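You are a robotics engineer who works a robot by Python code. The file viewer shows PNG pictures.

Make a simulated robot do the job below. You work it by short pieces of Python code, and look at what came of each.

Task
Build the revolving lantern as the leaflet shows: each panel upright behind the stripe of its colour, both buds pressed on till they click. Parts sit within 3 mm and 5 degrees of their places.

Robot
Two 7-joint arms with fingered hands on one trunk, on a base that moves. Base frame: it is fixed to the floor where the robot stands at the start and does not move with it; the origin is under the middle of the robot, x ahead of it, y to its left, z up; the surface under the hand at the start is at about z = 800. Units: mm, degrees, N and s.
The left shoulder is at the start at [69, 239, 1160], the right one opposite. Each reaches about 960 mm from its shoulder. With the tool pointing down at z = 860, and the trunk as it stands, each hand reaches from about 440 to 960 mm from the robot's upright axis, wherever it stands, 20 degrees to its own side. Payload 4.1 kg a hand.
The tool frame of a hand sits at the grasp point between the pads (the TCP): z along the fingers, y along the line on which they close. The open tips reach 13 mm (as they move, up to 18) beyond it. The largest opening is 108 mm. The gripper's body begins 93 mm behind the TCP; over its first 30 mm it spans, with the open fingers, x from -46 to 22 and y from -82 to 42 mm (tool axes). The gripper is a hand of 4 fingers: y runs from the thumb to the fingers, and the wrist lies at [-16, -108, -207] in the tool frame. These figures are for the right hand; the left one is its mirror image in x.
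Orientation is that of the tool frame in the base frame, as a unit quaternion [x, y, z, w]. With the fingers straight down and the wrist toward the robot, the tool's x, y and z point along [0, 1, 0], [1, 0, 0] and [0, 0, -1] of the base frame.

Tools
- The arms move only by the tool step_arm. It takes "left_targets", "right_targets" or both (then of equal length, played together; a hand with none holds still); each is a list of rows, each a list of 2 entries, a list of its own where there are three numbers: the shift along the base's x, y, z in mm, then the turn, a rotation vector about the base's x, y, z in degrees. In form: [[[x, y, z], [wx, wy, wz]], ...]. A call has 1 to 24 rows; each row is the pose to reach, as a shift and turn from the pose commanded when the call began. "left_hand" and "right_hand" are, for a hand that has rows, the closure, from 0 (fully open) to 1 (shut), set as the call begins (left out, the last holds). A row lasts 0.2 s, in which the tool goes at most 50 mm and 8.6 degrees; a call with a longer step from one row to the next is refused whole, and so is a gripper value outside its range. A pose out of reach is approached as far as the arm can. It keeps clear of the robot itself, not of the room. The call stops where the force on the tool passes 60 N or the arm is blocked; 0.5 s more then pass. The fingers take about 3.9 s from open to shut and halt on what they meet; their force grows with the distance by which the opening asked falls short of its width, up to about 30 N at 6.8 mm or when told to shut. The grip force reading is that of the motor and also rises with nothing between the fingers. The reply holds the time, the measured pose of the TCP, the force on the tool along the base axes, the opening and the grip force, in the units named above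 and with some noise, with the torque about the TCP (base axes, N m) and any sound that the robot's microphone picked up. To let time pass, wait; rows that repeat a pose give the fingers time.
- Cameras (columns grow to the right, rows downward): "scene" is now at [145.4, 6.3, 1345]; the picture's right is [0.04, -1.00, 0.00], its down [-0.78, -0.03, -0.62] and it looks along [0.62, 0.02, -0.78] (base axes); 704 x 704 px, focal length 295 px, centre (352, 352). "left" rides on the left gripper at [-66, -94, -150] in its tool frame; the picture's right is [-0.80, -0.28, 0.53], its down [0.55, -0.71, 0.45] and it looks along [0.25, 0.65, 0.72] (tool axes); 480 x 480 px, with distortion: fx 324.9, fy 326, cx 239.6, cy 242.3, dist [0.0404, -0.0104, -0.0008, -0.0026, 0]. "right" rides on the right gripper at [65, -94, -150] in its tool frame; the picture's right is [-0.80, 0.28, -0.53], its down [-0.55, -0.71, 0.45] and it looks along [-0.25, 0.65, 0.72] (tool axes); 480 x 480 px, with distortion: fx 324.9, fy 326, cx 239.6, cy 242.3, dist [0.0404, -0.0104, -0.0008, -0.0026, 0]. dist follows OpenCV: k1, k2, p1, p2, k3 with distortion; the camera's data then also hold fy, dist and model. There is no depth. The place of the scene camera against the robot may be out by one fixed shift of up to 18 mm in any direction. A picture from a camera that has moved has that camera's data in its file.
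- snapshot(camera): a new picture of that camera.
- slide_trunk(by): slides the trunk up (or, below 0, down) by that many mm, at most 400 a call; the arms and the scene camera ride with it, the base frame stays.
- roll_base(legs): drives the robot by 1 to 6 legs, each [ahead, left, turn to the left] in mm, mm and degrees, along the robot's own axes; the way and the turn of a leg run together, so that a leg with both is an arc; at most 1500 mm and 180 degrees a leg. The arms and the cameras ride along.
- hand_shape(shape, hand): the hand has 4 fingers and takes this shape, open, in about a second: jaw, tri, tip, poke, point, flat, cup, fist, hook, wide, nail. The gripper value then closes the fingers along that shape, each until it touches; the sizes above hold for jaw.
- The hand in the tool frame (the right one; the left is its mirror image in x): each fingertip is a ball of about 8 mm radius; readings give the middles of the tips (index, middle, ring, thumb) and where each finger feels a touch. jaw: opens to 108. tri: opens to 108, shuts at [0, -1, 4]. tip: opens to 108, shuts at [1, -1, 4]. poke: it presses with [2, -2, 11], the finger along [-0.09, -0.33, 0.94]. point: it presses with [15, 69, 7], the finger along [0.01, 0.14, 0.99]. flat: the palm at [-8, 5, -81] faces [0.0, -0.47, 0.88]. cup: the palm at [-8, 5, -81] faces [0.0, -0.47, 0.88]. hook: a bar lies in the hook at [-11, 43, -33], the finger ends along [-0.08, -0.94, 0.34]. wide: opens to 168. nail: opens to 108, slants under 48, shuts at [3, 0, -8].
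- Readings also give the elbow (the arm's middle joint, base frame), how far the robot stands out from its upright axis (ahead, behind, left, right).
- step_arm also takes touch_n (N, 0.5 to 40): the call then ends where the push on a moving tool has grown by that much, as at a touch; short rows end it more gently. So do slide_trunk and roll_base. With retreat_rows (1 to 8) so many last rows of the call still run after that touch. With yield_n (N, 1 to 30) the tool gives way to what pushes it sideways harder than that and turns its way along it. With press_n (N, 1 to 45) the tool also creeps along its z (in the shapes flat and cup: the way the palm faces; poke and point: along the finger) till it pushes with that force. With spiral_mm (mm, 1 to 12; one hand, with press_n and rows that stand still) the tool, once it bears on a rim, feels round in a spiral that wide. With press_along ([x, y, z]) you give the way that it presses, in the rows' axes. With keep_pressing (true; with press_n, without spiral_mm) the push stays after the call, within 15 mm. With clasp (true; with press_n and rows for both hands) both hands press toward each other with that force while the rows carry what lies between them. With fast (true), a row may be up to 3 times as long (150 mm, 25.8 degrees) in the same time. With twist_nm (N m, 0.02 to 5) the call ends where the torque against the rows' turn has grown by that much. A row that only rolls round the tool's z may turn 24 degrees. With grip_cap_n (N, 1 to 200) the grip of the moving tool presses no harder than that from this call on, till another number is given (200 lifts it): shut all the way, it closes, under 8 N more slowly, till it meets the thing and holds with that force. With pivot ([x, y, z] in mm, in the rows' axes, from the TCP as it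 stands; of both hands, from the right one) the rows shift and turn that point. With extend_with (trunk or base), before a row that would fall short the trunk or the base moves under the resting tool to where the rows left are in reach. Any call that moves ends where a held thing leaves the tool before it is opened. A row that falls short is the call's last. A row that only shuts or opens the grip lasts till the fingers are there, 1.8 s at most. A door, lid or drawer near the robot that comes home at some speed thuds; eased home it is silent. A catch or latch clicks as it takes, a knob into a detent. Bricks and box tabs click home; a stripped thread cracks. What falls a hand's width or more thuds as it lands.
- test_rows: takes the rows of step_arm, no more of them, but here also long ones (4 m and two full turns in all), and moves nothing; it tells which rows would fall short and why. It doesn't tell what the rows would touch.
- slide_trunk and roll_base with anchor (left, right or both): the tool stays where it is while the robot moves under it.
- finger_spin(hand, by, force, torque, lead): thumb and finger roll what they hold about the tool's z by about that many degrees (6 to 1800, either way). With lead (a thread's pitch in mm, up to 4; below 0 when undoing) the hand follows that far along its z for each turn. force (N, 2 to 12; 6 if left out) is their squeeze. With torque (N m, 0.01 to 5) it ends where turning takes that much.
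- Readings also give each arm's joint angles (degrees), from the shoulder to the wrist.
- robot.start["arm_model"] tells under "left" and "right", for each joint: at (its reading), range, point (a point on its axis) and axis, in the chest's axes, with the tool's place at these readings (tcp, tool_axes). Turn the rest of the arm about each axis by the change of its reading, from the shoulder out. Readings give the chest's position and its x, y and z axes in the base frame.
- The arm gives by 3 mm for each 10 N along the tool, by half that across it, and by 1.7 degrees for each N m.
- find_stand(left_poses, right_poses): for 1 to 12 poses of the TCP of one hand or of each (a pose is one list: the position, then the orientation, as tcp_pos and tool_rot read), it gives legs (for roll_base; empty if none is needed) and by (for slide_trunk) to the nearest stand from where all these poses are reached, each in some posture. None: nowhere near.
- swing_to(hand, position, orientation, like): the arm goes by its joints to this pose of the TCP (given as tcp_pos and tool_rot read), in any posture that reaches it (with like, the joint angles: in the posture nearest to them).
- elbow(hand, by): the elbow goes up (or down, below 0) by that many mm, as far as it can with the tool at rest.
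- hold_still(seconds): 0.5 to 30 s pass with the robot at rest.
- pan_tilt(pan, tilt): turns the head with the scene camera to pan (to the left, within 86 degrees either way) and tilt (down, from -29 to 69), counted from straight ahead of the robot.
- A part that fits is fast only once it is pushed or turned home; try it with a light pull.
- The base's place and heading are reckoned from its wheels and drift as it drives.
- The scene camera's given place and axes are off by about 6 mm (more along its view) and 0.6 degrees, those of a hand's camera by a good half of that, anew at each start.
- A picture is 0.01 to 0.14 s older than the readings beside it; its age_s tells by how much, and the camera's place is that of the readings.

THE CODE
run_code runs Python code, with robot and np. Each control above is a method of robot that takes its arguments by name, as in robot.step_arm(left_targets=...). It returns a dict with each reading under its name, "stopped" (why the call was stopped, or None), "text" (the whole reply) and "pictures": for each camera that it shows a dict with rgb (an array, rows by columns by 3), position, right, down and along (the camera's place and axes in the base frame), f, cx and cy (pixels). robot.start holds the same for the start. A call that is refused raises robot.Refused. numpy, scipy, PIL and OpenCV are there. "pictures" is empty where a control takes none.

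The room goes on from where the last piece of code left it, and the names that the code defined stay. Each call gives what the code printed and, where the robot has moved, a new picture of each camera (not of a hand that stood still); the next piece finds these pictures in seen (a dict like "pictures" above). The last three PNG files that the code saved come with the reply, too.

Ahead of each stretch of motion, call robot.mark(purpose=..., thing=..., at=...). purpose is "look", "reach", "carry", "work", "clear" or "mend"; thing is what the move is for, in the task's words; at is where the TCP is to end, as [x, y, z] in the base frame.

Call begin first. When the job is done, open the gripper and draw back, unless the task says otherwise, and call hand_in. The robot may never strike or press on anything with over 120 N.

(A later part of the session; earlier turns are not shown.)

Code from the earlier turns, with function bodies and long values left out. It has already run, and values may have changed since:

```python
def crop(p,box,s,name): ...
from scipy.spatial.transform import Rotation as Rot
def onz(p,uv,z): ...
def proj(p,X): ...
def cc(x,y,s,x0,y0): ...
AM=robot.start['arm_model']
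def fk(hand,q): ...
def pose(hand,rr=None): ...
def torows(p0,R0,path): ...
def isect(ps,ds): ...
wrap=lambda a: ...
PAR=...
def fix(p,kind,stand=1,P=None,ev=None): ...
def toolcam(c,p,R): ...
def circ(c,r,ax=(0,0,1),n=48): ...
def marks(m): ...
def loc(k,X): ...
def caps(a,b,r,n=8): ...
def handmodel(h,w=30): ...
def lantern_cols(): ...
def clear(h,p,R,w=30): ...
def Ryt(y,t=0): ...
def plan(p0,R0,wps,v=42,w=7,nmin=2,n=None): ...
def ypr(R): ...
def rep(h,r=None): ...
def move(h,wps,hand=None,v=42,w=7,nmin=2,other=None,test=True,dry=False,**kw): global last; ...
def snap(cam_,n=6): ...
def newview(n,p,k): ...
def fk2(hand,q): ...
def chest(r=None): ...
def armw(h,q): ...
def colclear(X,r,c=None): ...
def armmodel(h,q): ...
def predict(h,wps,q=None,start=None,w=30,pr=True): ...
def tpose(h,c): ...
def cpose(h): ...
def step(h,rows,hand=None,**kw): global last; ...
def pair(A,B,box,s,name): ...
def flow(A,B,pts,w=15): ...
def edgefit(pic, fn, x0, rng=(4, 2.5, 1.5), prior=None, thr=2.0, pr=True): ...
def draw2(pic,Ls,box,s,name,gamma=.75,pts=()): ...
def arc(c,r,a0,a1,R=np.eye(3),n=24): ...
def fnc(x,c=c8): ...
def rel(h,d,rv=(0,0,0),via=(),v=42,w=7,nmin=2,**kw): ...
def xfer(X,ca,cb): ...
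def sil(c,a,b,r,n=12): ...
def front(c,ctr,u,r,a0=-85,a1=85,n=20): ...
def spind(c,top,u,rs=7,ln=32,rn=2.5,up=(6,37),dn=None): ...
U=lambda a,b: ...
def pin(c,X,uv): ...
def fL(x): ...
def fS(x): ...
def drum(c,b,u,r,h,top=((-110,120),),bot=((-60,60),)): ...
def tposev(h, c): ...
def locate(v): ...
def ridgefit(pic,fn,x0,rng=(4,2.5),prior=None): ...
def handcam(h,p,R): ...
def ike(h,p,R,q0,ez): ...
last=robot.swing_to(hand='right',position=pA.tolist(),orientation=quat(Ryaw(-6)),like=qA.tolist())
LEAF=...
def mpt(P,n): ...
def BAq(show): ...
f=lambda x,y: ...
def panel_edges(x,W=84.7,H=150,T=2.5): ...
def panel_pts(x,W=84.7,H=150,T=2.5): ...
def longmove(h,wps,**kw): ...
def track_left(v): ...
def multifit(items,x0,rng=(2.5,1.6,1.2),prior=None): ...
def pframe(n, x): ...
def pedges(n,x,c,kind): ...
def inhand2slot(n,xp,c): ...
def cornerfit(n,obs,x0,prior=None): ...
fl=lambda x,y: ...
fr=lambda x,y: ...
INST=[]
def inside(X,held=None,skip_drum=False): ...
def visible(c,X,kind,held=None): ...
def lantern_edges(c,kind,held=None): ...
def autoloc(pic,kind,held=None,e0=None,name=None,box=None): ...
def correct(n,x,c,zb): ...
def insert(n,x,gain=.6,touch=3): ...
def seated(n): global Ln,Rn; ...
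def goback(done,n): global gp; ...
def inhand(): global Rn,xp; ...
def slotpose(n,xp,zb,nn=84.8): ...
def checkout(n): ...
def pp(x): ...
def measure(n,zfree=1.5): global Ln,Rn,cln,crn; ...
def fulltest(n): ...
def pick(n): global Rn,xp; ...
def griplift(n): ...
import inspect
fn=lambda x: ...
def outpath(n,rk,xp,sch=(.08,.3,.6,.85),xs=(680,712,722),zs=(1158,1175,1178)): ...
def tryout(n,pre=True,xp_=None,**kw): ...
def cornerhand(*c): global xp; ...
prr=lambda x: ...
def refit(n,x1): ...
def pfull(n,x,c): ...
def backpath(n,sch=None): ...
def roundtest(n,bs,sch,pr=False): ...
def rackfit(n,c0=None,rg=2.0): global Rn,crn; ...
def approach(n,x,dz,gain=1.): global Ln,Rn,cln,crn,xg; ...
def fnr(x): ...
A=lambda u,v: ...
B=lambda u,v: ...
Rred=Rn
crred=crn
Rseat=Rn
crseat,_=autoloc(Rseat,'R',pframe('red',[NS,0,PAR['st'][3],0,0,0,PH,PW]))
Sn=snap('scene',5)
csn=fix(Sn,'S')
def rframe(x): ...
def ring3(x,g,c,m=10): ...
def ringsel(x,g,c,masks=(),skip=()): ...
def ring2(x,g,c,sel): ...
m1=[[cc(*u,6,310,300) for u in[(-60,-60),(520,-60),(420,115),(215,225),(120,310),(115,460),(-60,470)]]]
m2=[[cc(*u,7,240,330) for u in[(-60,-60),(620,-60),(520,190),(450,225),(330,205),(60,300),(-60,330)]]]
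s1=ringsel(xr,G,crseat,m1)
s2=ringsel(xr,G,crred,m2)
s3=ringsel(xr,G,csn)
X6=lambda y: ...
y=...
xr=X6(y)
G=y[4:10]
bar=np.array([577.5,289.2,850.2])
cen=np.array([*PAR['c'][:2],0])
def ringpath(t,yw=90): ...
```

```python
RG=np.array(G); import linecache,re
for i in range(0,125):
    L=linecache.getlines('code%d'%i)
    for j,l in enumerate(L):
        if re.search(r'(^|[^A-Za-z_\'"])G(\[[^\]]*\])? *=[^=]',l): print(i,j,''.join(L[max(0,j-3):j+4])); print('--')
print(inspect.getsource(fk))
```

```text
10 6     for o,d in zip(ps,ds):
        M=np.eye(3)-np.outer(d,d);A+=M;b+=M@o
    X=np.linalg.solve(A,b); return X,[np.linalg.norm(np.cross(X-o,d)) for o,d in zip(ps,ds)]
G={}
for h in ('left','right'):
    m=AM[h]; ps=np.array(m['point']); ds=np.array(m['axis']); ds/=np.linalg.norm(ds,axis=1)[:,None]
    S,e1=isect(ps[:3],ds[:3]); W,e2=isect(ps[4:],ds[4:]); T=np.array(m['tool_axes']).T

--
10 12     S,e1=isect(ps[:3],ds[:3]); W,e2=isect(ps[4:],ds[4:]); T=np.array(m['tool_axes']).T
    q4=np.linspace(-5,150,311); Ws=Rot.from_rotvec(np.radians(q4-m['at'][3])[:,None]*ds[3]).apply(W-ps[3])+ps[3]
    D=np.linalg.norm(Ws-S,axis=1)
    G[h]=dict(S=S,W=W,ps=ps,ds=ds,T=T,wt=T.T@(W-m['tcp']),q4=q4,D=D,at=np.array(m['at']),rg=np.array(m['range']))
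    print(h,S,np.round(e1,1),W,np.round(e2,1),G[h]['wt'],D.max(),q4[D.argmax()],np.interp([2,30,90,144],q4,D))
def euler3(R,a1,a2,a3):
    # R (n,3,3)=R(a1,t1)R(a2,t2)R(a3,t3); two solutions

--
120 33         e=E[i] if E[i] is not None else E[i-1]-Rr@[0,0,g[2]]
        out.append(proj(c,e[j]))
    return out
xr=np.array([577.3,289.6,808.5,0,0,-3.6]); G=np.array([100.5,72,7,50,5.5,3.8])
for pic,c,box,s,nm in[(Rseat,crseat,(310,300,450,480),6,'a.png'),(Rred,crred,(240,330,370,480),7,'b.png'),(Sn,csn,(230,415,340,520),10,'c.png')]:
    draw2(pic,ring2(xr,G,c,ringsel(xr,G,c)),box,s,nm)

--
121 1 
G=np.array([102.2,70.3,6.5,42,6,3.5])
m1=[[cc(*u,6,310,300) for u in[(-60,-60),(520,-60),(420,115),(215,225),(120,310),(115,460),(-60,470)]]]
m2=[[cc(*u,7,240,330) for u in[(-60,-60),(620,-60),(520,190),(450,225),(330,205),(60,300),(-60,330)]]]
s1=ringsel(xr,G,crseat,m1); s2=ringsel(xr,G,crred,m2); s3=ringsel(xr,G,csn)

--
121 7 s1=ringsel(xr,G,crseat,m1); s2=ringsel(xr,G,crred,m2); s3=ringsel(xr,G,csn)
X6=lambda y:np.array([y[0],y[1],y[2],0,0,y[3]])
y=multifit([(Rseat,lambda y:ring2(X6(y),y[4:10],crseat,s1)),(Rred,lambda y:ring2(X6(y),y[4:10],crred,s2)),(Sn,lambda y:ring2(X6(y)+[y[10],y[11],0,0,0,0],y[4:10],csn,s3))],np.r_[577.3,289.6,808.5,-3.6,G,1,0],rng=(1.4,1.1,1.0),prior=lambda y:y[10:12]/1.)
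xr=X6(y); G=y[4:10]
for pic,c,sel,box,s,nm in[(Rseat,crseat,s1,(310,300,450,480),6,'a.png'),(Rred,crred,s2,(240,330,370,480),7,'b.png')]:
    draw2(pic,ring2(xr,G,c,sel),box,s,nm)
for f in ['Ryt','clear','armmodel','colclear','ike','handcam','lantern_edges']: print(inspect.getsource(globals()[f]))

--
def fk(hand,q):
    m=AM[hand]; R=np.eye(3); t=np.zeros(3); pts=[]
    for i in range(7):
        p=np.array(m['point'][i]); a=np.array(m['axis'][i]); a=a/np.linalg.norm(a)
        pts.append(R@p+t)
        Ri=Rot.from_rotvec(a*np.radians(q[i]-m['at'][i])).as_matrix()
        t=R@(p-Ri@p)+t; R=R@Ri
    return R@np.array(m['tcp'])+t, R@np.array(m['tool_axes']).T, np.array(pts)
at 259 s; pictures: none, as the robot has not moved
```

```python
def mkG():
    G={}
    for h in ('left','right'):
        m=AM[h]; ps=np.array(m['point']); ds=np.array(m['axis']); ds/=np.linalg.norm(ds,axis=1)[:,None]
        S,e1=isect(ps[:3],ds[:3]); W,e2=isect(ps[4:],ds[4:]); T=np.array(m['tool_axes']).T
        q4=np.linspace(-5,150,311); Ws=Rot.from_rotvec(np.radians(q4-m['at'][3])[:,None]*ds[3]).apply(W-ps[3])+ps[3]
        D=np.linalg.norm(Ws-S,axis=1)
        G[h]=dict(S=S,W=W,ps=ps,ds=ds,T=T,wt=T.T@(W-m['tcp']),q4=q4,D=D,at=np.array(m['at']),rg=np.array(m['range']))
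    return G
G=mkG()
import dis,types
def gl(co):
    s={i.argval for i in dis.get_instructions(co) if i.opname=='LOAD_GLOBAL'}
    for c_ in co.co_consts:
        if isinstance(c_,types.CodeType): s|=gl(c_)
    return s
used=set()
for k_,f_ in list(globals().items()):
    if isinstance(f_,types.FunctionType) and f_.__code__.co_filename.startswith('code'): used|=gl(f_.__code__)
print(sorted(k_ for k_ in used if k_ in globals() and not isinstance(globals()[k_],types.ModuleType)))
for t in (0,10,18,25):
    P_=ringpath(t); g,Rg=P_[-1]; P_+=[(g+[0,0,205],Rg),(cen+[0,0,1060],Ryt(84,t)),(cen+[0,0,1029],Ryt(84,t))]
    print(t); predict('right',P_,w=35); print(robot.test_rows(right_targets=torows(*pose('right'),P_))['text'].split('\n')[0])
```

```text
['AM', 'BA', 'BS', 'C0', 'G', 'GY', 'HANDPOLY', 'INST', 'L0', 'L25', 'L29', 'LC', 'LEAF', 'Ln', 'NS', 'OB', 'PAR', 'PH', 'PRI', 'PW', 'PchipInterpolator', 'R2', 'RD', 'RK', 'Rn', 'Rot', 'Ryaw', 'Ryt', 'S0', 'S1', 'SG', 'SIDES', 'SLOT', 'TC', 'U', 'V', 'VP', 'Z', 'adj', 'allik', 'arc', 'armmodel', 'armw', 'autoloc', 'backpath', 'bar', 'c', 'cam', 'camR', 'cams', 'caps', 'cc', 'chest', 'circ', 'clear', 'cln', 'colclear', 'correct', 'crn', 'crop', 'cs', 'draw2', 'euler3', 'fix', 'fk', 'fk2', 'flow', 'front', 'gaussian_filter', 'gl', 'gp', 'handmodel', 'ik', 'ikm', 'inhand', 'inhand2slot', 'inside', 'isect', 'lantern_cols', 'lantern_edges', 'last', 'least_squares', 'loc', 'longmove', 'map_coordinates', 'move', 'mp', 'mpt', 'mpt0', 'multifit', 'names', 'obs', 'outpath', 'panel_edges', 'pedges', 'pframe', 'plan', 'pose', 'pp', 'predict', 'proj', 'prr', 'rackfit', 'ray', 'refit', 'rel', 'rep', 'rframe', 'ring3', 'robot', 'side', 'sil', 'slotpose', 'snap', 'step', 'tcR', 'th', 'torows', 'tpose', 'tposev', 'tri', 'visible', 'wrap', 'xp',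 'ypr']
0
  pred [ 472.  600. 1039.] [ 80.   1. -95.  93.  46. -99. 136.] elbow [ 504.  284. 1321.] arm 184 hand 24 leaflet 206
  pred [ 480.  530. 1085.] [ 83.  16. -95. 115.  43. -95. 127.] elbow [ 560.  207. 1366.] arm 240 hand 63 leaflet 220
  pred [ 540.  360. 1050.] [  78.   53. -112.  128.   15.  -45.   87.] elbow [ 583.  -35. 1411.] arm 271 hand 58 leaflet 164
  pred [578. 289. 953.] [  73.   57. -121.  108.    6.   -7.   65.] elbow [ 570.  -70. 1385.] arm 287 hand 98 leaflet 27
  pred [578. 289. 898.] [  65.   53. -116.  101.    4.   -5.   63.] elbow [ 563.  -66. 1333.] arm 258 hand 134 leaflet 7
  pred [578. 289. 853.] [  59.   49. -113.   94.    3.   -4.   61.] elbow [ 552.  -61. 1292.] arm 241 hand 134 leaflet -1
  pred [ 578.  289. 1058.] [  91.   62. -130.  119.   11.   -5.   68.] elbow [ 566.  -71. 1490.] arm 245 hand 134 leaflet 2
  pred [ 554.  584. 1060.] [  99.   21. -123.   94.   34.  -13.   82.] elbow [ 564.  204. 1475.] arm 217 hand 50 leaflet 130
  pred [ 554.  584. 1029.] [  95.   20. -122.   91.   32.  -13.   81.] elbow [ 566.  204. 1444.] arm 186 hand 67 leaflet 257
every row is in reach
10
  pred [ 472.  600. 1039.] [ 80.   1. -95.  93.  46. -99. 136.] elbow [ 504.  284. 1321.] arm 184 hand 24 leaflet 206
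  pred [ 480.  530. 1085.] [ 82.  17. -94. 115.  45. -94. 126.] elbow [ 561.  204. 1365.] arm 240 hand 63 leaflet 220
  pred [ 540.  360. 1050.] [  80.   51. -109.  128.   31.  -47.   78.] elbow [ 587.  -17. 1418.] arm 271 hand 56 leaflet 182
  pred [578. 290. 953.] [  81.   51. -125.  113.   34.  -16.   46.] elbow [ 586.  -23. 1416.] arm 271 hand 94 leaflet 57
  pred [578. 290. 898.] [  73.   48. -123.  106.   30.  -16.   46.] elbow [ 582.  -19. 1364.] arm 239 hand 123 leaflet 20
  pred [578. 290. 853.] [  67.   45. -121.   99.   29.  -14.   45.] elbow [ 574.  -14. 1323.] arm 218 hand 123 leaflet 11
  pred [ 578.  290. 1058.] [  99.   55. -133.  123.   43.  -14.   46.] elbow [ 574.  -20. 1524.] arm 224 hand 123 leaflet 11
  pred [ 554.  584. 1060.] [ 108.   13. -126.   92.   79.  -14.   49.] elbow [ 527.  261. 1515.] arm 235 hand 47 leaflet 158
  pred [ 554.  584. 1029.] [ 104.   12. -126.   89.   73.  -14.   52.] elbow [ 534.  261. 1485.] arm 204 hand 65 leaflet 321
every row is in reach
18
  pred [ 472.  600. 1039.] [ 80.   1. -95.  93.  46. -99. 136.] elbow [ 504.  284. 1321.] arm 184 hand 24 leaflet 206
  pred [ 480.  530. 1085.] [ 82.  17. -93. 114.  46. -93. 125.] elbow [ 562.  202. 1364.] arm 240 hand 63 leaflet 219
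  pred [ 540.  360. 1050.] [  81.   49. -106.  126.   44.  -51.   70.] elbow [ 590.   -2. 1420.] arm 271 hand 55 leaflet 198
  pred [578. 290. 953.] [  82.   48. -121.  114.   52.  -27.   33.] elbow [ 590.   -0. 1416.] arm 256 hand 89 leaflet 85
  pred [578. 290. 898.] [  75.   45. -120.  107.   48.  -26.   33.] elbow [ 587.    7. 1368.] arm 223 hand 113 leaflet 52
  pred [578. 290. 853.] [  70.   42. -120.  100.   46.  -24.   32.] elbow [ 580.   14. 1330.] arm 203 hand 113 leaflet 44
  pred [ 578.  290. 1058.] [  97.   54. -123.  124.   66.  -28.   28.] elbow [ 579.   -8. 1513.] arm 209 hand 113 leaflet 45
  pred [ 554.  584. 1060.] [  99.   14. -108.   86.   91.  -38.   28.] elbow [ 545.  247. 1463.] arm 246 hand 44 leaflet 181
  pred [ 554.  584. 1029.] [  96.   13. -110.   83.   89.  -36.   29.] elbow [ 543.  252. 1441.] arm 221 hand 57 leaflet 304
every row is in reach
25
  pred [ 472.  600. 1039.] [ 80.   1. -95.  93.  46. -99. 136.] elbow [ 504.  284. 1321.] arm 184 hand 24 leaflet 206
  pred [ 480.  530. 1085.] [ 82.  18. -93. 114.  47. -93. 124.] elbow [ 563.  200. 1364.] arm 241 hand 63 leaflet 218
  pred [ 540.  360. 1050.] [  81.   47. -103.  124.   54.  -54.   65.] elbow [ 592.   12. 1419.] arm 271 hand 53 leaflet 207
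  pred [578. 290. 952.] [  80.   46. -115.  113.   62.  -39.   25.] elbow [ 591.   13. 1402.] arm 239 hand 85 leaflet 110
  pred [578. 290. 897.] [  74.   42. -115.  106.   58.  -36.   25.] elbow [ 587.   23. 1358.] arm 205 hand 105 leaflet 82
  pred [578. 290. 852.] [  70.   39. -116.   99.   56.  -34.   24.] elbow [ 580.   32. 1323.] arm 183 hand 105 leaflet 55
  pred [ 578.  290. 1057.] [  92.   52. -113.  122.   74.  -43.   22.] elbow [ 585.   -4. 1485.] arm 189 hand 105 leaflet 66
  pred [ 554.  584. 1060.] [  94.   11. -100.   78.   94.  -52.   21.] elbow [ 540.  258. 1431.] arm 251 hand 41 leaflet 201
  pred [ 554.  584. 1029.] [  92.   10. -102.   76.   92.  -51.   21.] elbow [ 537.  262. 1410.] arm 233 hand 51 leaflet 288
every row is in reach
at 259 s; pictures: scene
```

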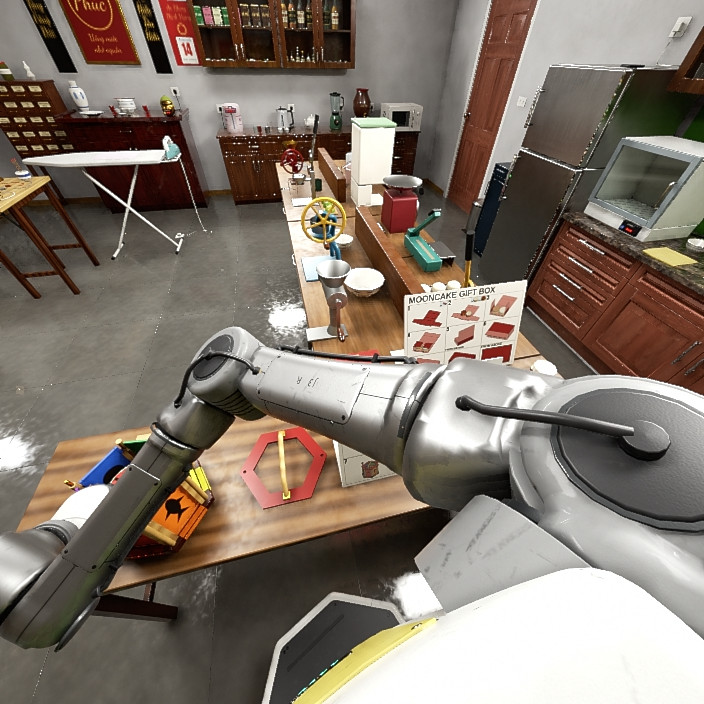

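```python
Rg=Ryt(90,25); g=bar-Rg@[0,0,2.5]
for dz in (100,50,0):
    for ez in (1200,1250,1300,1350):
        q=ike('right',g+[0,0,dz],Rg,np.array([70,39,-116,99,56,-34,24.]),ez); print(dz,ez,q.round(),armw('right',q)[0][3].round(),round(colclear(*armmodel('right',q),LEAF)))
Xh,rh_=handmodel('right',35); print('hand-leaflet',colclear(Xh@Rg.T+g,rh_,LEAF),'lowest',((Xh@Rg.T+g)[:,2]-rh_).min())
```

```text
100 1200 [ 41.  41. -62. 111.  55. -79.   1.] [ 506.  -52. 1200.] 58
100 1250 [ 50.  45. -74. 112.  58. -69.   6.] [ 536.  -52. 1250.] 78
100 1300 [ 59.  48. -86. 113.  61. -60.  12.] [ 560.  -42. 1300.] 97
100 1350 [  69.   48. -100.  113.   62.  -50.   18.] [ 579.  -21. 1350.] 114
50 1200 [ 42.  41. -69. 106.  53. -70.   1.] [ 508.  -46. 1200.] 27
50 1250 [ 51.  44. -83. 106.  56. -60.   8.] [ 540.  -39. 1250.] 47
50 1300 [ 62.  45. -97. 107.  58. -50.  15.] [ 566.  -20. 1300.] 67
50 1350 [  72.   43. -112.  107.   59.  -39.   23.] [ 584.   12. 1350.] 85
0 1200 [ 44.  39. -78.  99.  52. -61.   2.] [ 512.  -33. 1200.] -4
0 1250 [ 54.  41. -93. 100.  55. -51.  10.] [ 546.  -18. 1250.] 18
0 1300 [  65.   40. -108.  100.   57.  -40.   19.] [ 571.   13. 1300.] 44
0 1350 [  76.   36. -126.   99.   54.  -26.   33.] [ 587.   61. 1350.] 71
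hand-leaflet 68.8620445394624 lowest 829.0637726450573
at 259 s; pictures: none, as the robot has not moved
```

```python
robot.mark(purpose="clear",thing="red panel",at=(pose('right')[0]+[0,0,70]).round().tolist())
step('right',[[0,0,0]],hand=0.87); INST.append('R'); assert last['right_gripper_width']>11
P_=ringpath(25)[:4]; P_[3]=(g+[0,0,85],Rg); P_[2]=(np.array([535,355,1055]),P_[2][1])
robot.mark(purpose="reach",thing="top ring's handle",at=g.round().tolist())
move('right',P_,hand=0.66,v=42,w=8)
print(last['right_elbow']); predict('right',[(g,Rg)],w=36)
Rn=snap('right'); crn=fix(Rn,'R'); sel=ringsel(xr,RG,crn); draw2(Rn,ring2(xr,RG,crn,sel),(0,120,400,480),2.8,'a.png')
```

```text
right t 260.9 stop None [469.3 601.  968.9] ypr [-2.52 -0.94  1.32] F [-0.6, 0.4, 0.0] T [0.02, 0.01, -0.04] w 15.4 gf 0.1 q [  75.   -2. -101.   86.   42.  -94.  137.] tips [[9.6, 14.5, 3.9], [-9.0, 15.2, 4.0], [-27.7, 15.3, -0.8], [-0.2, -16.4, 3.2]]
   > left_mean force: [0.11, -0.02, -0.01]
   > right_mean force: [-0.07, 0.06, 0.32]
   > right joints allow a turn about the tool's z of: [40.0, -180.0]
right t 264.9 stop None [578.4 289.4 937.7] ypr [90.   24.96  0.  ] F [0.0, -0.9, -0.3] T [0.03, 0.0, -0.02] w 36.5 gf 0.0 q [  77.   46. -113.  111.   60.  -40.   25.] tips [[8.7, 26.1, 4.2], [-8.8, 25.9, 4.6], [-27.9, 27.2, -0.6], [-2.2, -26.2, 3.0]]
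   > right joints allow a turn about the tool's z of: [150.0, -180.0]
[590.7, 5.8, 1386.2]
  pred [578. 290. 852.] [  69.   39. -114.   99.   56.  -35.   23.] elbow [ 579.   27. 1318.] arm 183 hand 105 leaflet 53
at 265 s; pictures: scene, right, a.png
```

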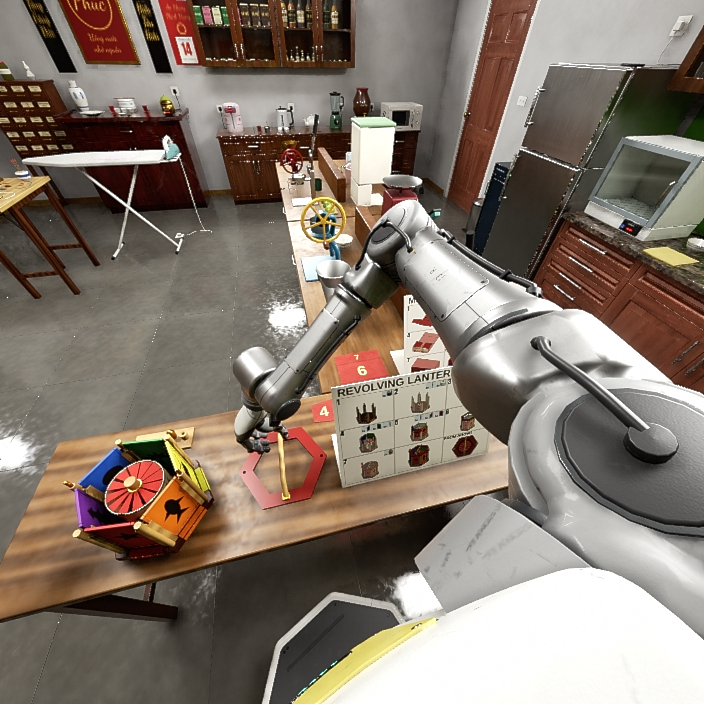

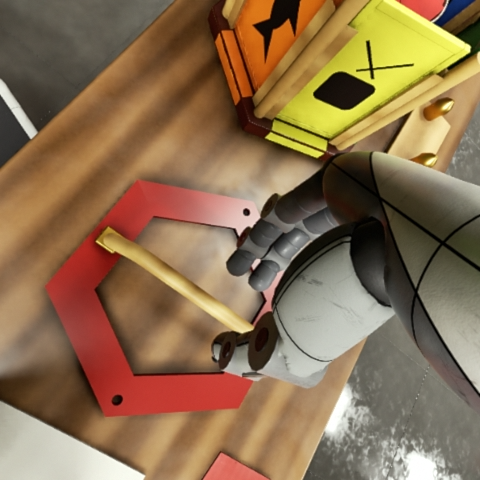

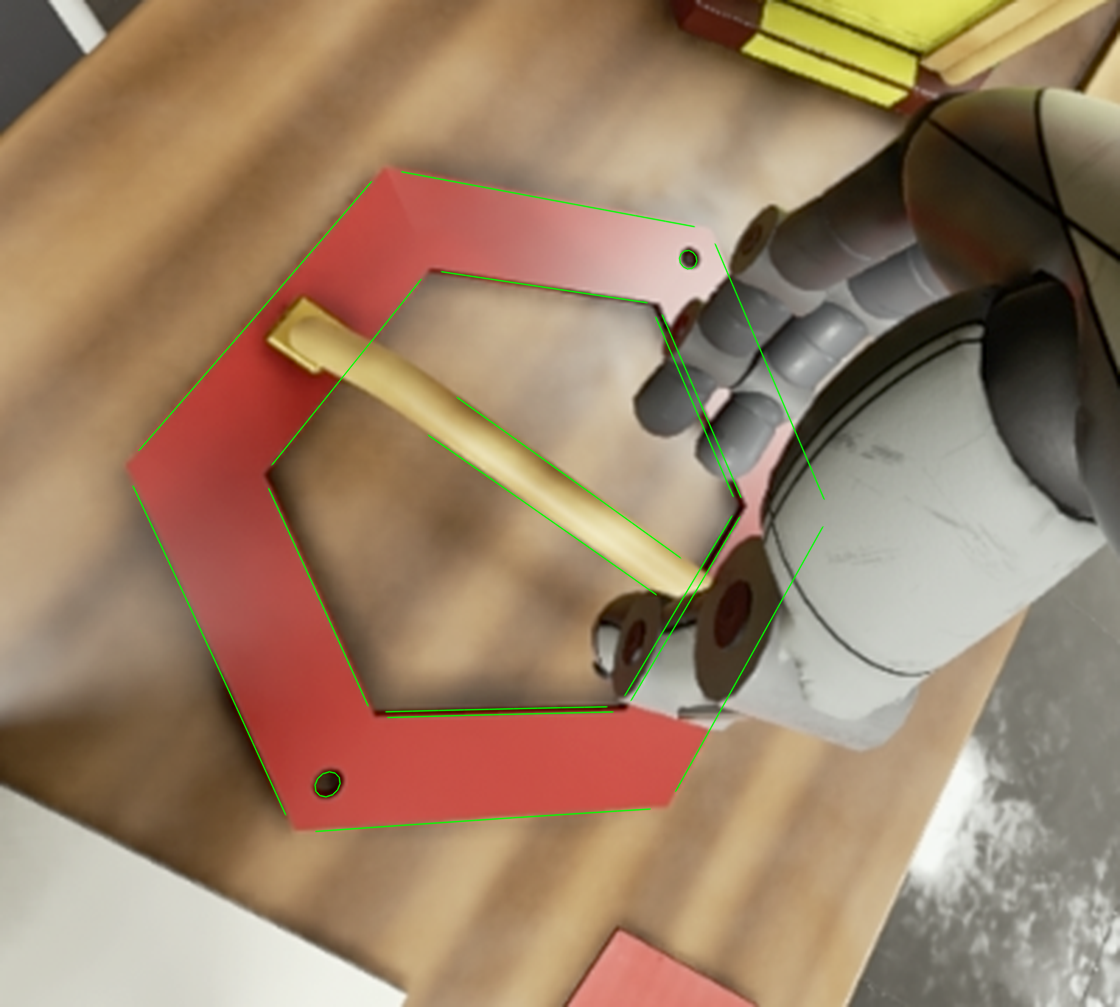

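```python
Rring0=Rn; crring0=crn
mk=[[(218,262),(250,205),(275,185),(330,140),(480,150),(480,430),(320,400),(235,380),(203,360),(208,325),(250,315),(250,295)]]
sel=ringsel(xr,RG,crn,mk)
X6b=lambda y:y[:6]
y=multifit([(Rn,lambda y:ring2(y[:6],y[6:12],crn,sel))],np.r_[xr,RG],rng=(1.8,1.3,1.0),prior=lambda y:np.r_[y[3:5]/.15,(y[8]-6.7)/.2,(y[9]-42.3)/.2])
print(y.round(2)); xr1=y[:6]; RG1=y[6:]
draw2(Rn,ring2(xr1,RG1,crn,sel),(95,380,145,425),16,'a.png'); crop(Rn,(100,383,135,418),24,'b.png')
```

```text
fit [577.55 289.43 809.18   0.04   0.24  -3.6  102.1   70.73   6.85  42.3    6.46   4.1 ] +- [0.09 0.04 0.29 0.06 0.16 0.04 0.1  0.08 0.24 0.2  0.06 0.07] [(130, 132, 0.1)]
[577.55 289.43 809.18   0.04   0.24  -3.6  102.1   70.73   6.85  42.3    6.46   4.1 ]
at 265 s; pictures: a.png, b.png
```

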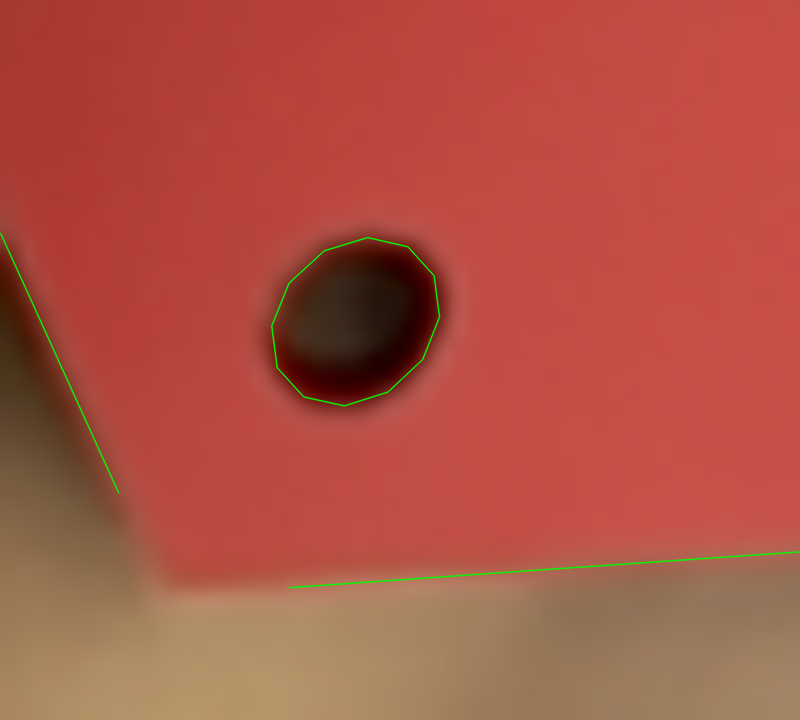

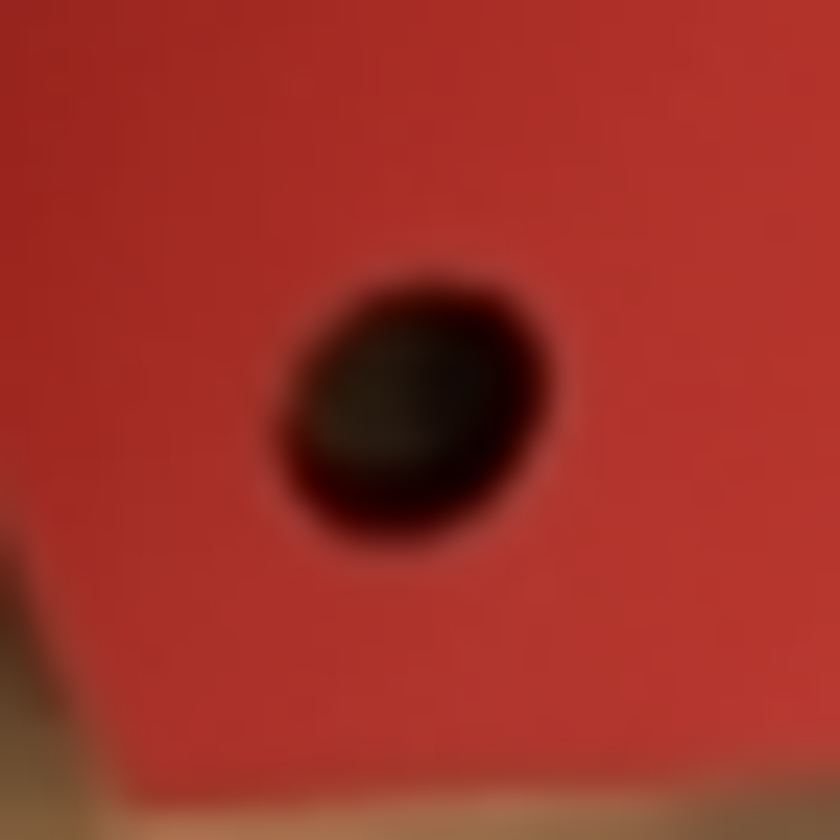

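```python
RG=np.array([102.15,70.75,6.8,42.3,6.5,4.1])
p,R=tposev('right',crn); b,Rr=rframe(xr1); barc=b+Rr@[0,0,42.3]-[0,0,.3]; d=barc-R@[-1.5,-.5,2.5]-p; print(d)
rel('right',d,[0,0,0],v=22)
print(last['right_elbow'],colclear(*armmodel('right',last['right_joint angles']),LEAF))
def ringR(x0,mk,pri=None,rng=(3,2,1.3,1.0)):
    global Rn,crn
    Rn=snap('right'); crn=fix(Rn,'R'); sel=ringsel(x0,RG,crn,mk)
    x=multifit([(Rn,lambda y:ring2(y,RG,crn,sel))],x0,rng=rng,prior=pri)
    draw2(Rn,ring2(x,RG,crn,sel),(0,80,400,480),2.6,'a.png')
    p,R=tposev('right',crn); b,Rr=rframe(x); print('bar in tool',R.T@(b+Rr@[0,0,RG[3]]-p)); return x
xr2=ringR(xr1,mk,lambda y:y[3:5]/.15)
```

```text
[ -2.1    1.1  -83.28]
right t 266.4 stop None [576.7 291.2 853.9] ypr [89.88 24.96 -0.03] F [-1.2, -0.1, 0.8] T [0.01, -0.01, 0.0] w 36.5 gf 0.0 q [  69.   39. -114.  100.   55.  -36.   24.] tips [[8.7, 26.1, 4.2], [-8.8, 25.9, 4.6], [-27.9, 27.2, -0.6], [-2.2, -26.2, 3.0]]
   > right joints allow a turn about the tool's z of: [160.0, -10.0]
[575.0, 24.4, 1320.4] 53.11951376494058
fit [576.68 287.91 808.59   0.02   0.16  -3.59] +- [0.05 0.03 0.08 0.05 0.09 0.03] [(122, 123, 0.1)]
bar in tool [-1.25 -0.93  2.84]
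at 266 s; pictures: scene, right, a.png
```

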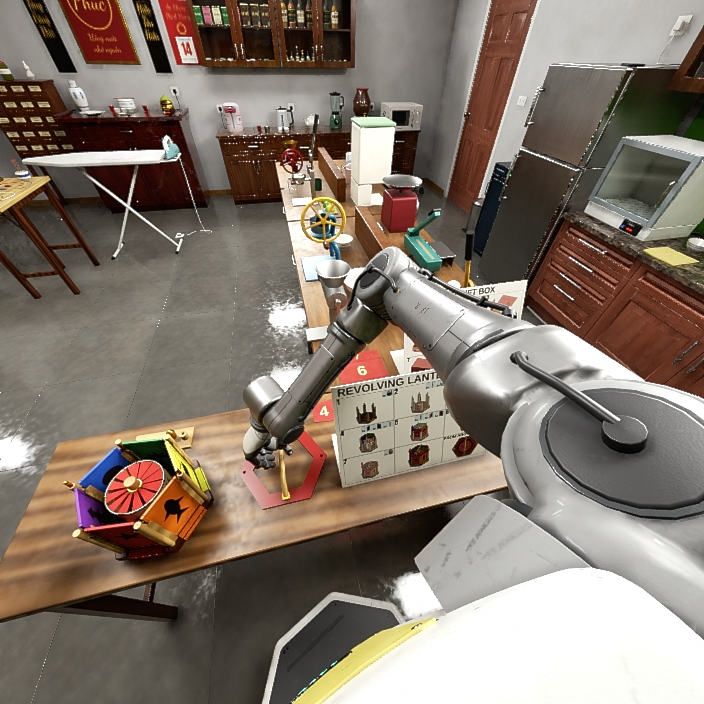

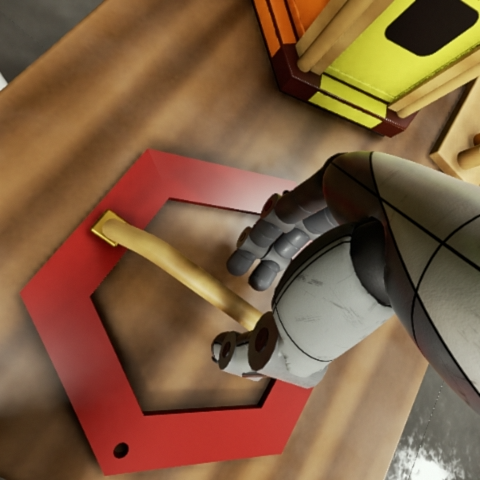

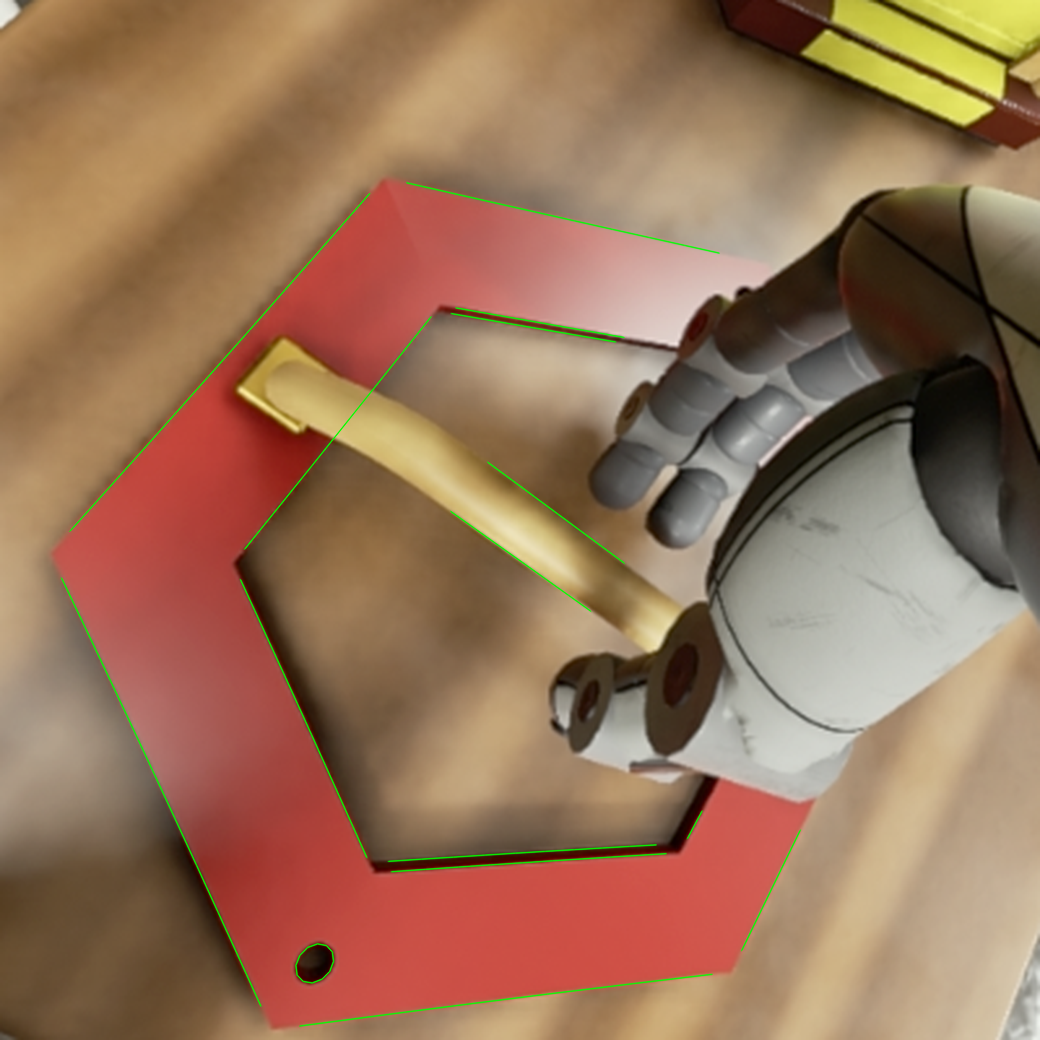

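```python
step('right',[[0,0,0]],hand=1.0,grip_cap_n=18)
mk=[[(210,275),(250,205),(275,185),(330,140),(480,150),(480,430),(320,390),(235,365),(203,345),(205,305)]]
xr3=ringR(xr2,mk,rng=(5,3,2,1.3,1))
```

```text
right t 268.5 stop None [577.1 291.6 854.7] ypr [90.1  24.96 -0.1 ] F [1.2, 0.1, 1.7] T [0.03, -0.04, 0.0] w 4.9 gf 17.7 q [  69.   40. -114.  101.   55.  -36.   24.] tips [[8.4, 7.7, 5.0], [-10.0, 7.1, 3.3], [-27.0, 4.9, 1.3], [0.5, -14.9, 3.5]]
   > left_mean force: [-0.02, 0.0, 0.02]
   > right_mean force: [0.06, 0.18, 0.62]
   > right_touch: [[9.1, 3.3, 5.7], [-8.7, 1.9, 4.9], [-26.4, 0.8, 4.1], [-0.9, -10.0, 5.2]]
   > right joints allow a turn about the tool's z of: [160.0, -10.0]
fit [576.09 285.34 808.53  -0.03   0.19  -3.74] +- [0.05 0.03 0.08 0.07 0.09 0.04] [(119, 120, 0.1)]
bar in tool [-0.9  -3.28  4.95]
at 268 s; pictures: scene, right, a.png
```

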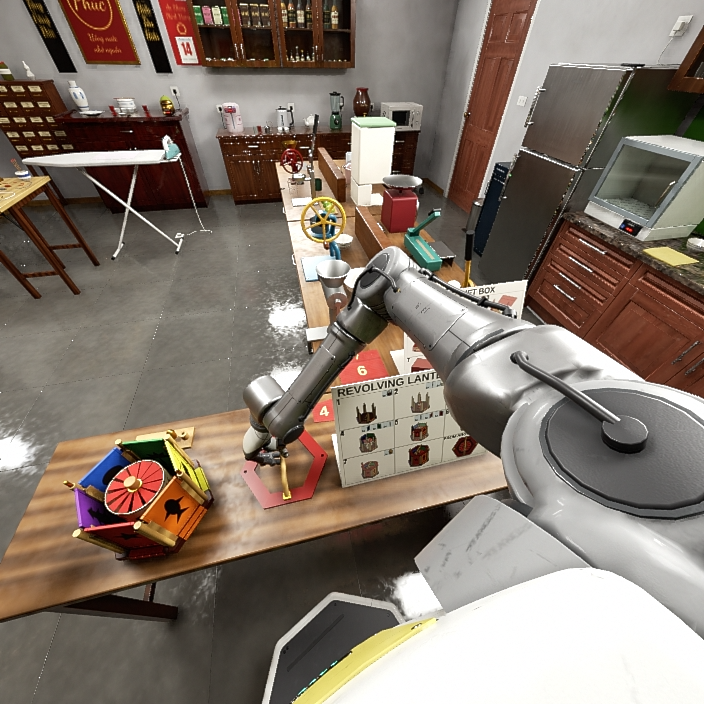

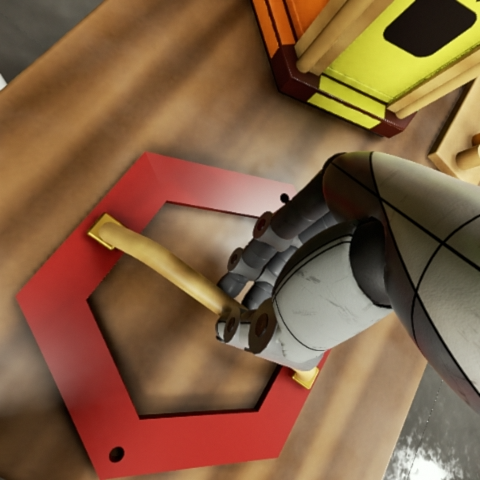

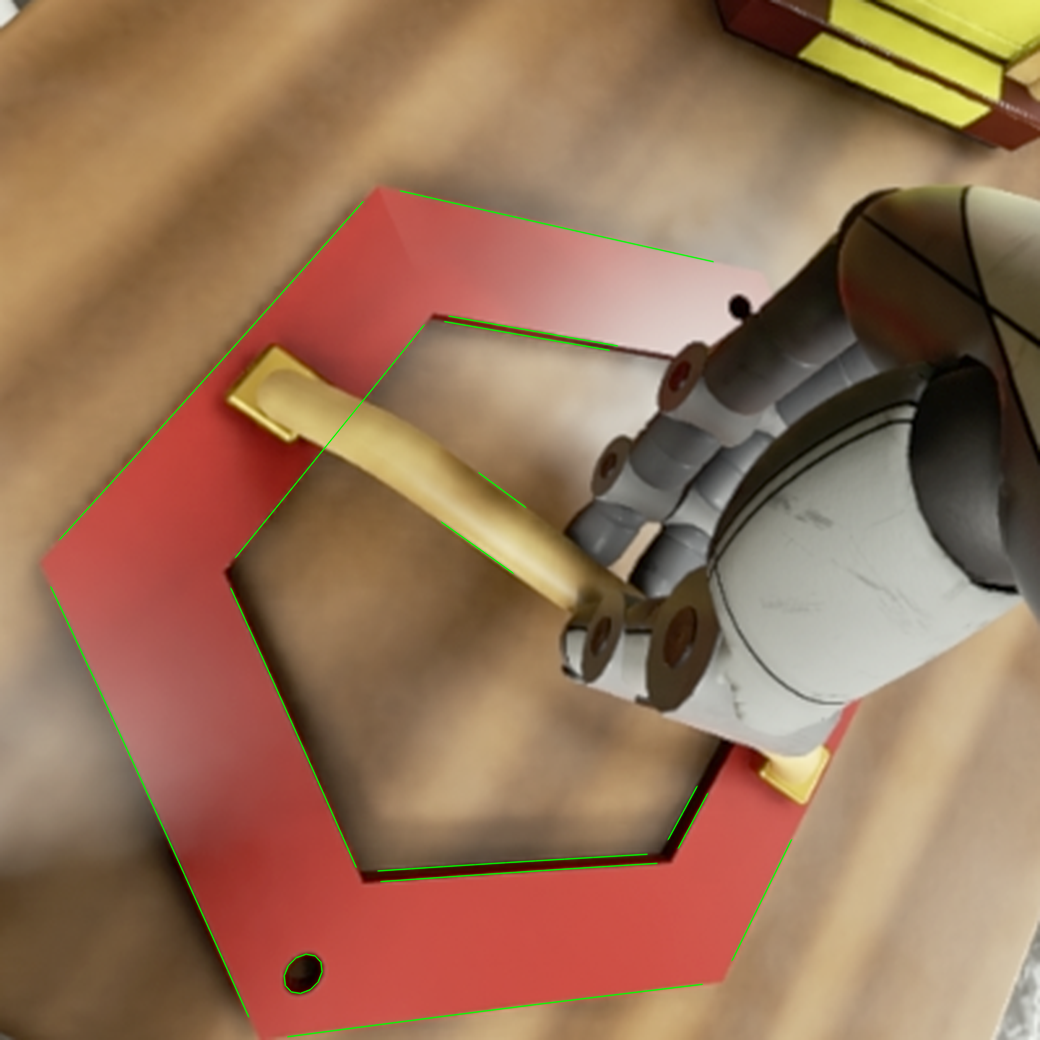

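```python
robot.mark(purpose="carry",thing="top ring",at=[553,588,1030])
step('right',[[0,0,z] for z in (2,6,12,20,26,30)])
xr4=ringR(xr3+[0,0,30,0,0,0],mk,rng=(8,5,3,2,1.3,1))
```

```text
right t 269.8 stop stopped in row 5 (right hand): the held thing left the tool; the commanded pose is now the measured one [575.6 290.6 875.3] ypr [90.1  24.96 -0.1 ] F [0.1, -0.4, 0.6] T [0.02, -0.02, -0.02] w 0.0 gf 2.0 q [  71.   41. -114.  104.   56.  -37.   25.] tips [[7.8, 3.4, 4.5], [-11.0, 4.6, 4.0], [-27.0, 4.2, -0.5], [1.5, -7.7, 3.3]]
   > right joints allow a turn about the tool's z of: [150.0, -10.0]
   > stopped in row 5 (right hand): the held thing left the tool; the commanded pose is now the measured one
fit [575.16 285.29 822.49   1.17  -8.45  -2.74] +- [0.17 0.08 0.27 0.14 0.28 0.11] [(47, 116, 0.0)]
bar in tool [ 6.35 -2.14 11.85]
at 270 s; pictures: scene, right, a.png
```

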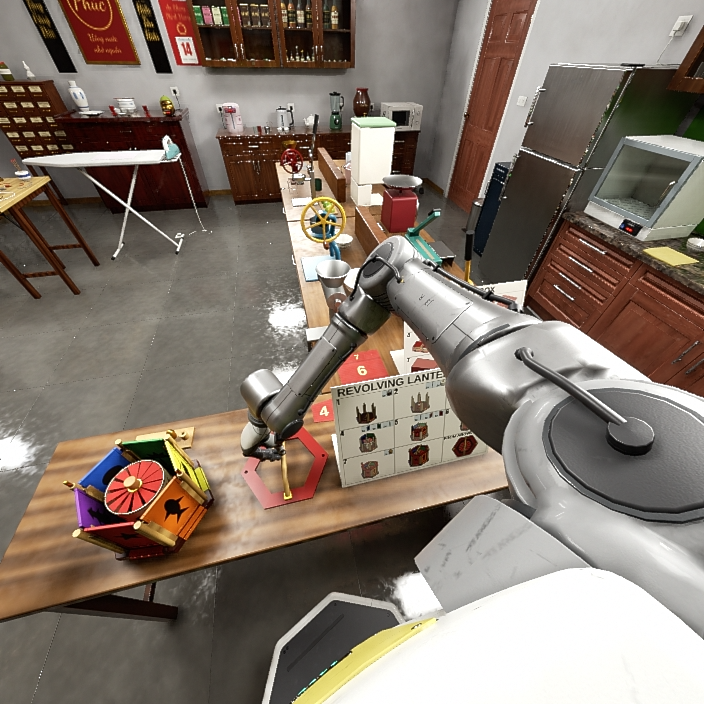

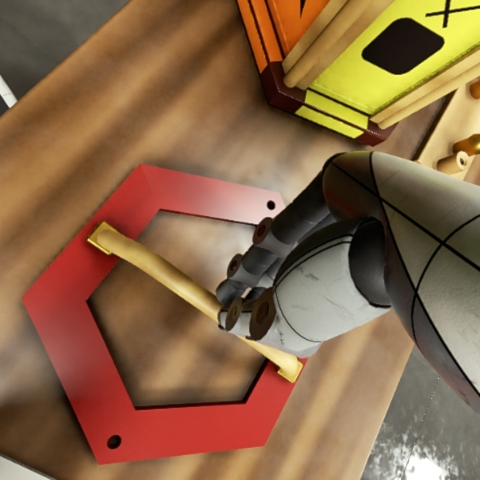

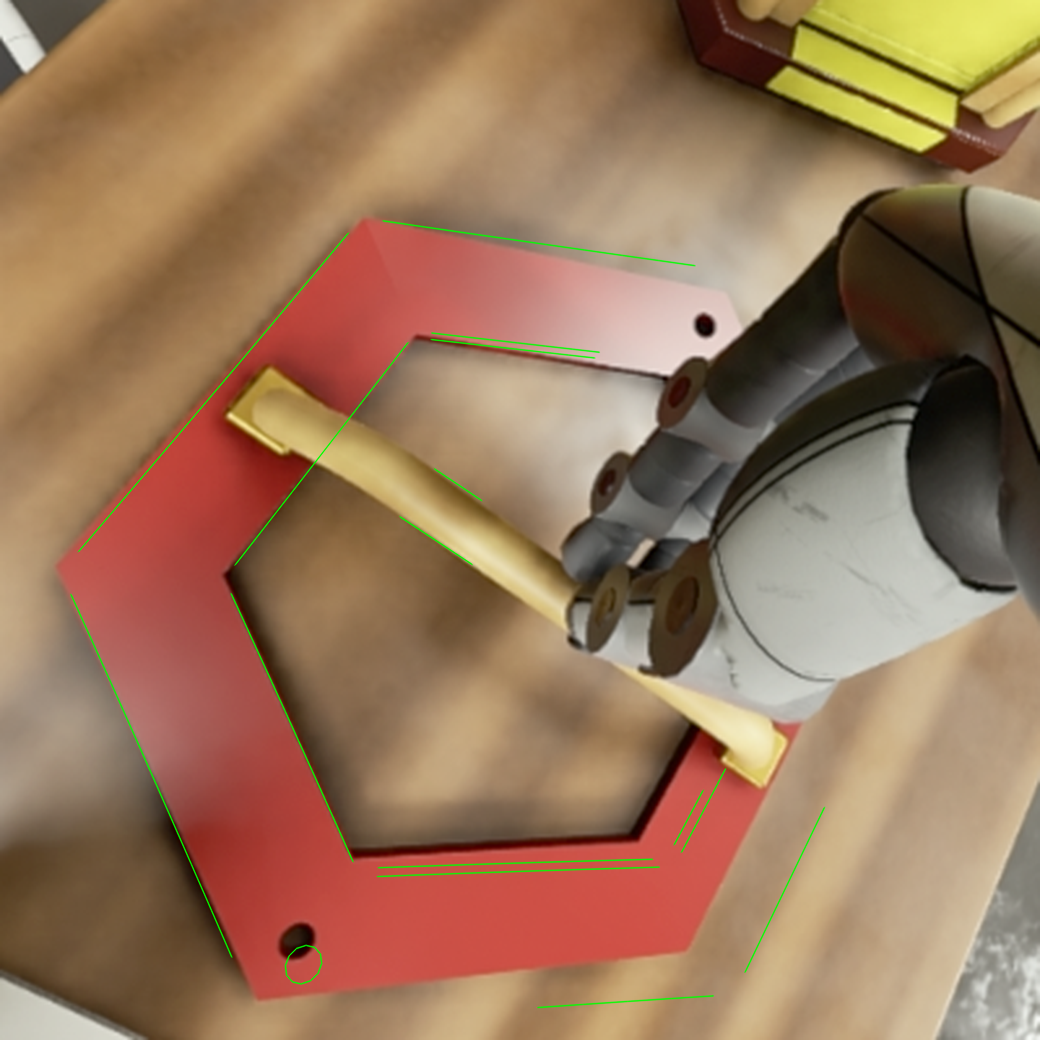

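```python
xr5=ringR(xr3,mk,lambda y:y[3:5]/.15,rng=(5,3,2,1.3,1))
sel=ringsel(xr5,RG,crn,mk)
y=multifit([(Rn,lambda y:ring2(y[:6],np.r_[RG[:3],y[6:8],RG[5]],crn,sel))],np.r_[xr5,42.3,6.5],rng=(1.8,1.3,1.0),prior=lambda y:np.r_[y[3:5]/.15,(y[6]-42.3)/3])
print(tposev('right',crn)[0],pose('right')[0])
```

```text
fit [575.55 284.69 807.94   0.     0.14  -3.57] +- [0.05 0.03 0.1  0.06 0.1  0.04] [(116, 116, 0.1)]
bar in tool [-0.4   3.76 24.64]
fit [575.54 284.72 807.94  -0.06   0.13  -3.58  41.11   6.48] +- [0.05 0.05 0.1  0.1  0.09 0.04 1.16 0.07] [(118, 118, 0.1)]
[575.26 291.66 874.17] [575.6 290.6 875.3]
at 270 s; pictures: a.png
```

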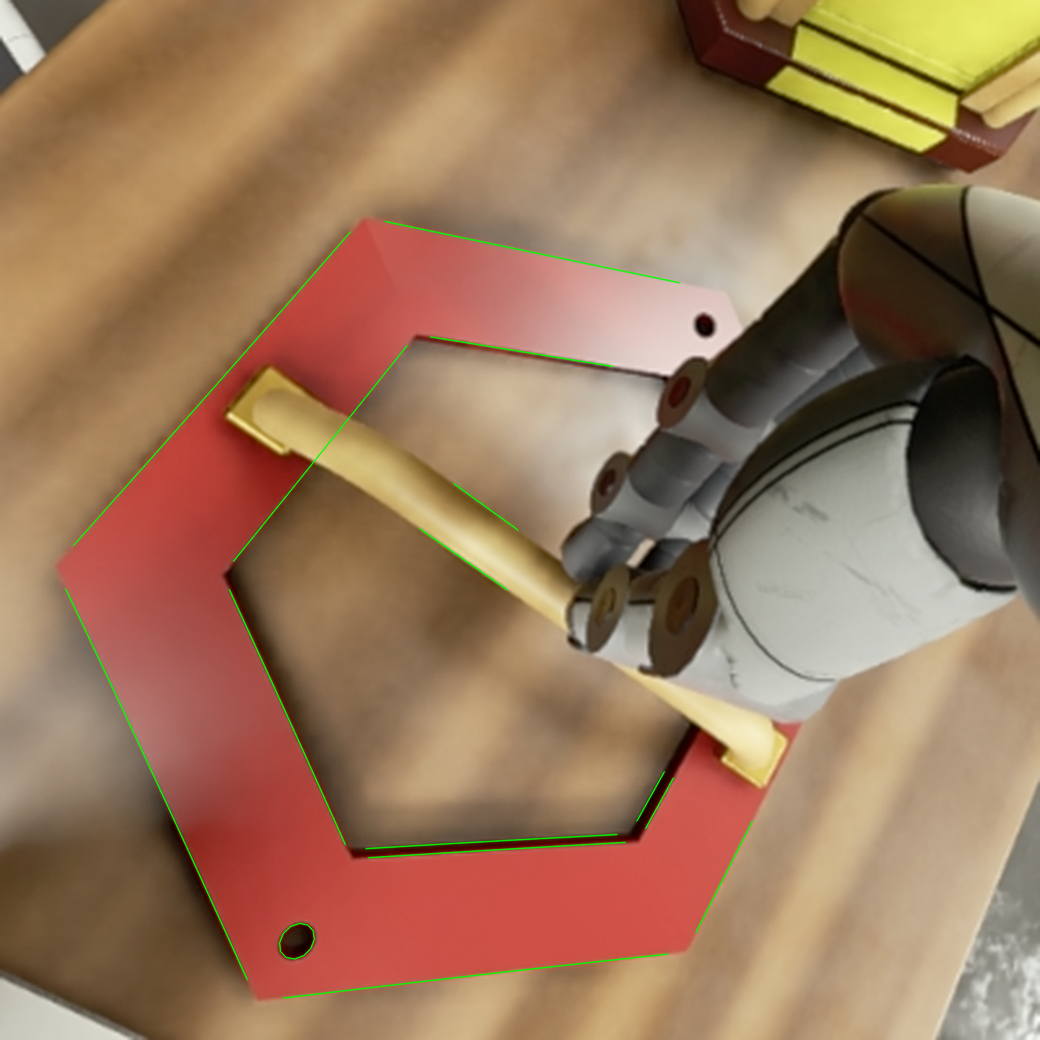

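```python
p,R=tposev('right',crn); b,Rr=rframe(xr5); barc=b+Rr@[0,0,42.3]; d=barc-R@[-1.5,-2.8,-1.0]-p; print(d)
robot.mark(purpose="mend",thing="top ring's handle",at=(p+d).round().tolist())
step('right',[[d[0]*a,d[1]*a,d[2]*b_] for a,b_ in[(.2,0),(.5,.02),(.8,.06),(1,.14),(1,.3),(1,.55),(1,.8),(1,.95),(1,1)]],hand=0.72)
mk0=[[(218,262),(250,205),(275,185),(330,140),(480,150),(480,430),(320,400),(235,380),(203,360),(208,320),(250,315),(250,295)]]
xr6=ringR(xr5,mk0,lambda y:y[3:5]/.15)
```

```text
[ -1.1   -4.87 -26.01]
right t 271.9 stop None [575.9 286.8 849.6] ypr [90.   24.96  0.  ] F [0.1, -0.2, 0.1] T [0.02, 0.03, 0.03] w 28.0 gf 0.0 q [  68.   40. -114.  100.   54.  -36.   24.] tips [[9.3, 21.6, 5.2], [-9.9, 22.6, 3.9], [-27.1, 24.1, 0.4], [-1.0, -23.0, 2.7]]
   > right joints allow a turn about the tool's z of: [160.0, -10.0]
fit [576.05 282.75 809.77  -0.05   0.04  -3.58] +- [0.04 0.03 0.08 0.05 0.08 0.03] [(120, 123, 0.09)]
bar in tool [-1.64 -2.7  -0.94]
at 272 s; pictures: scene, right, a.png
```

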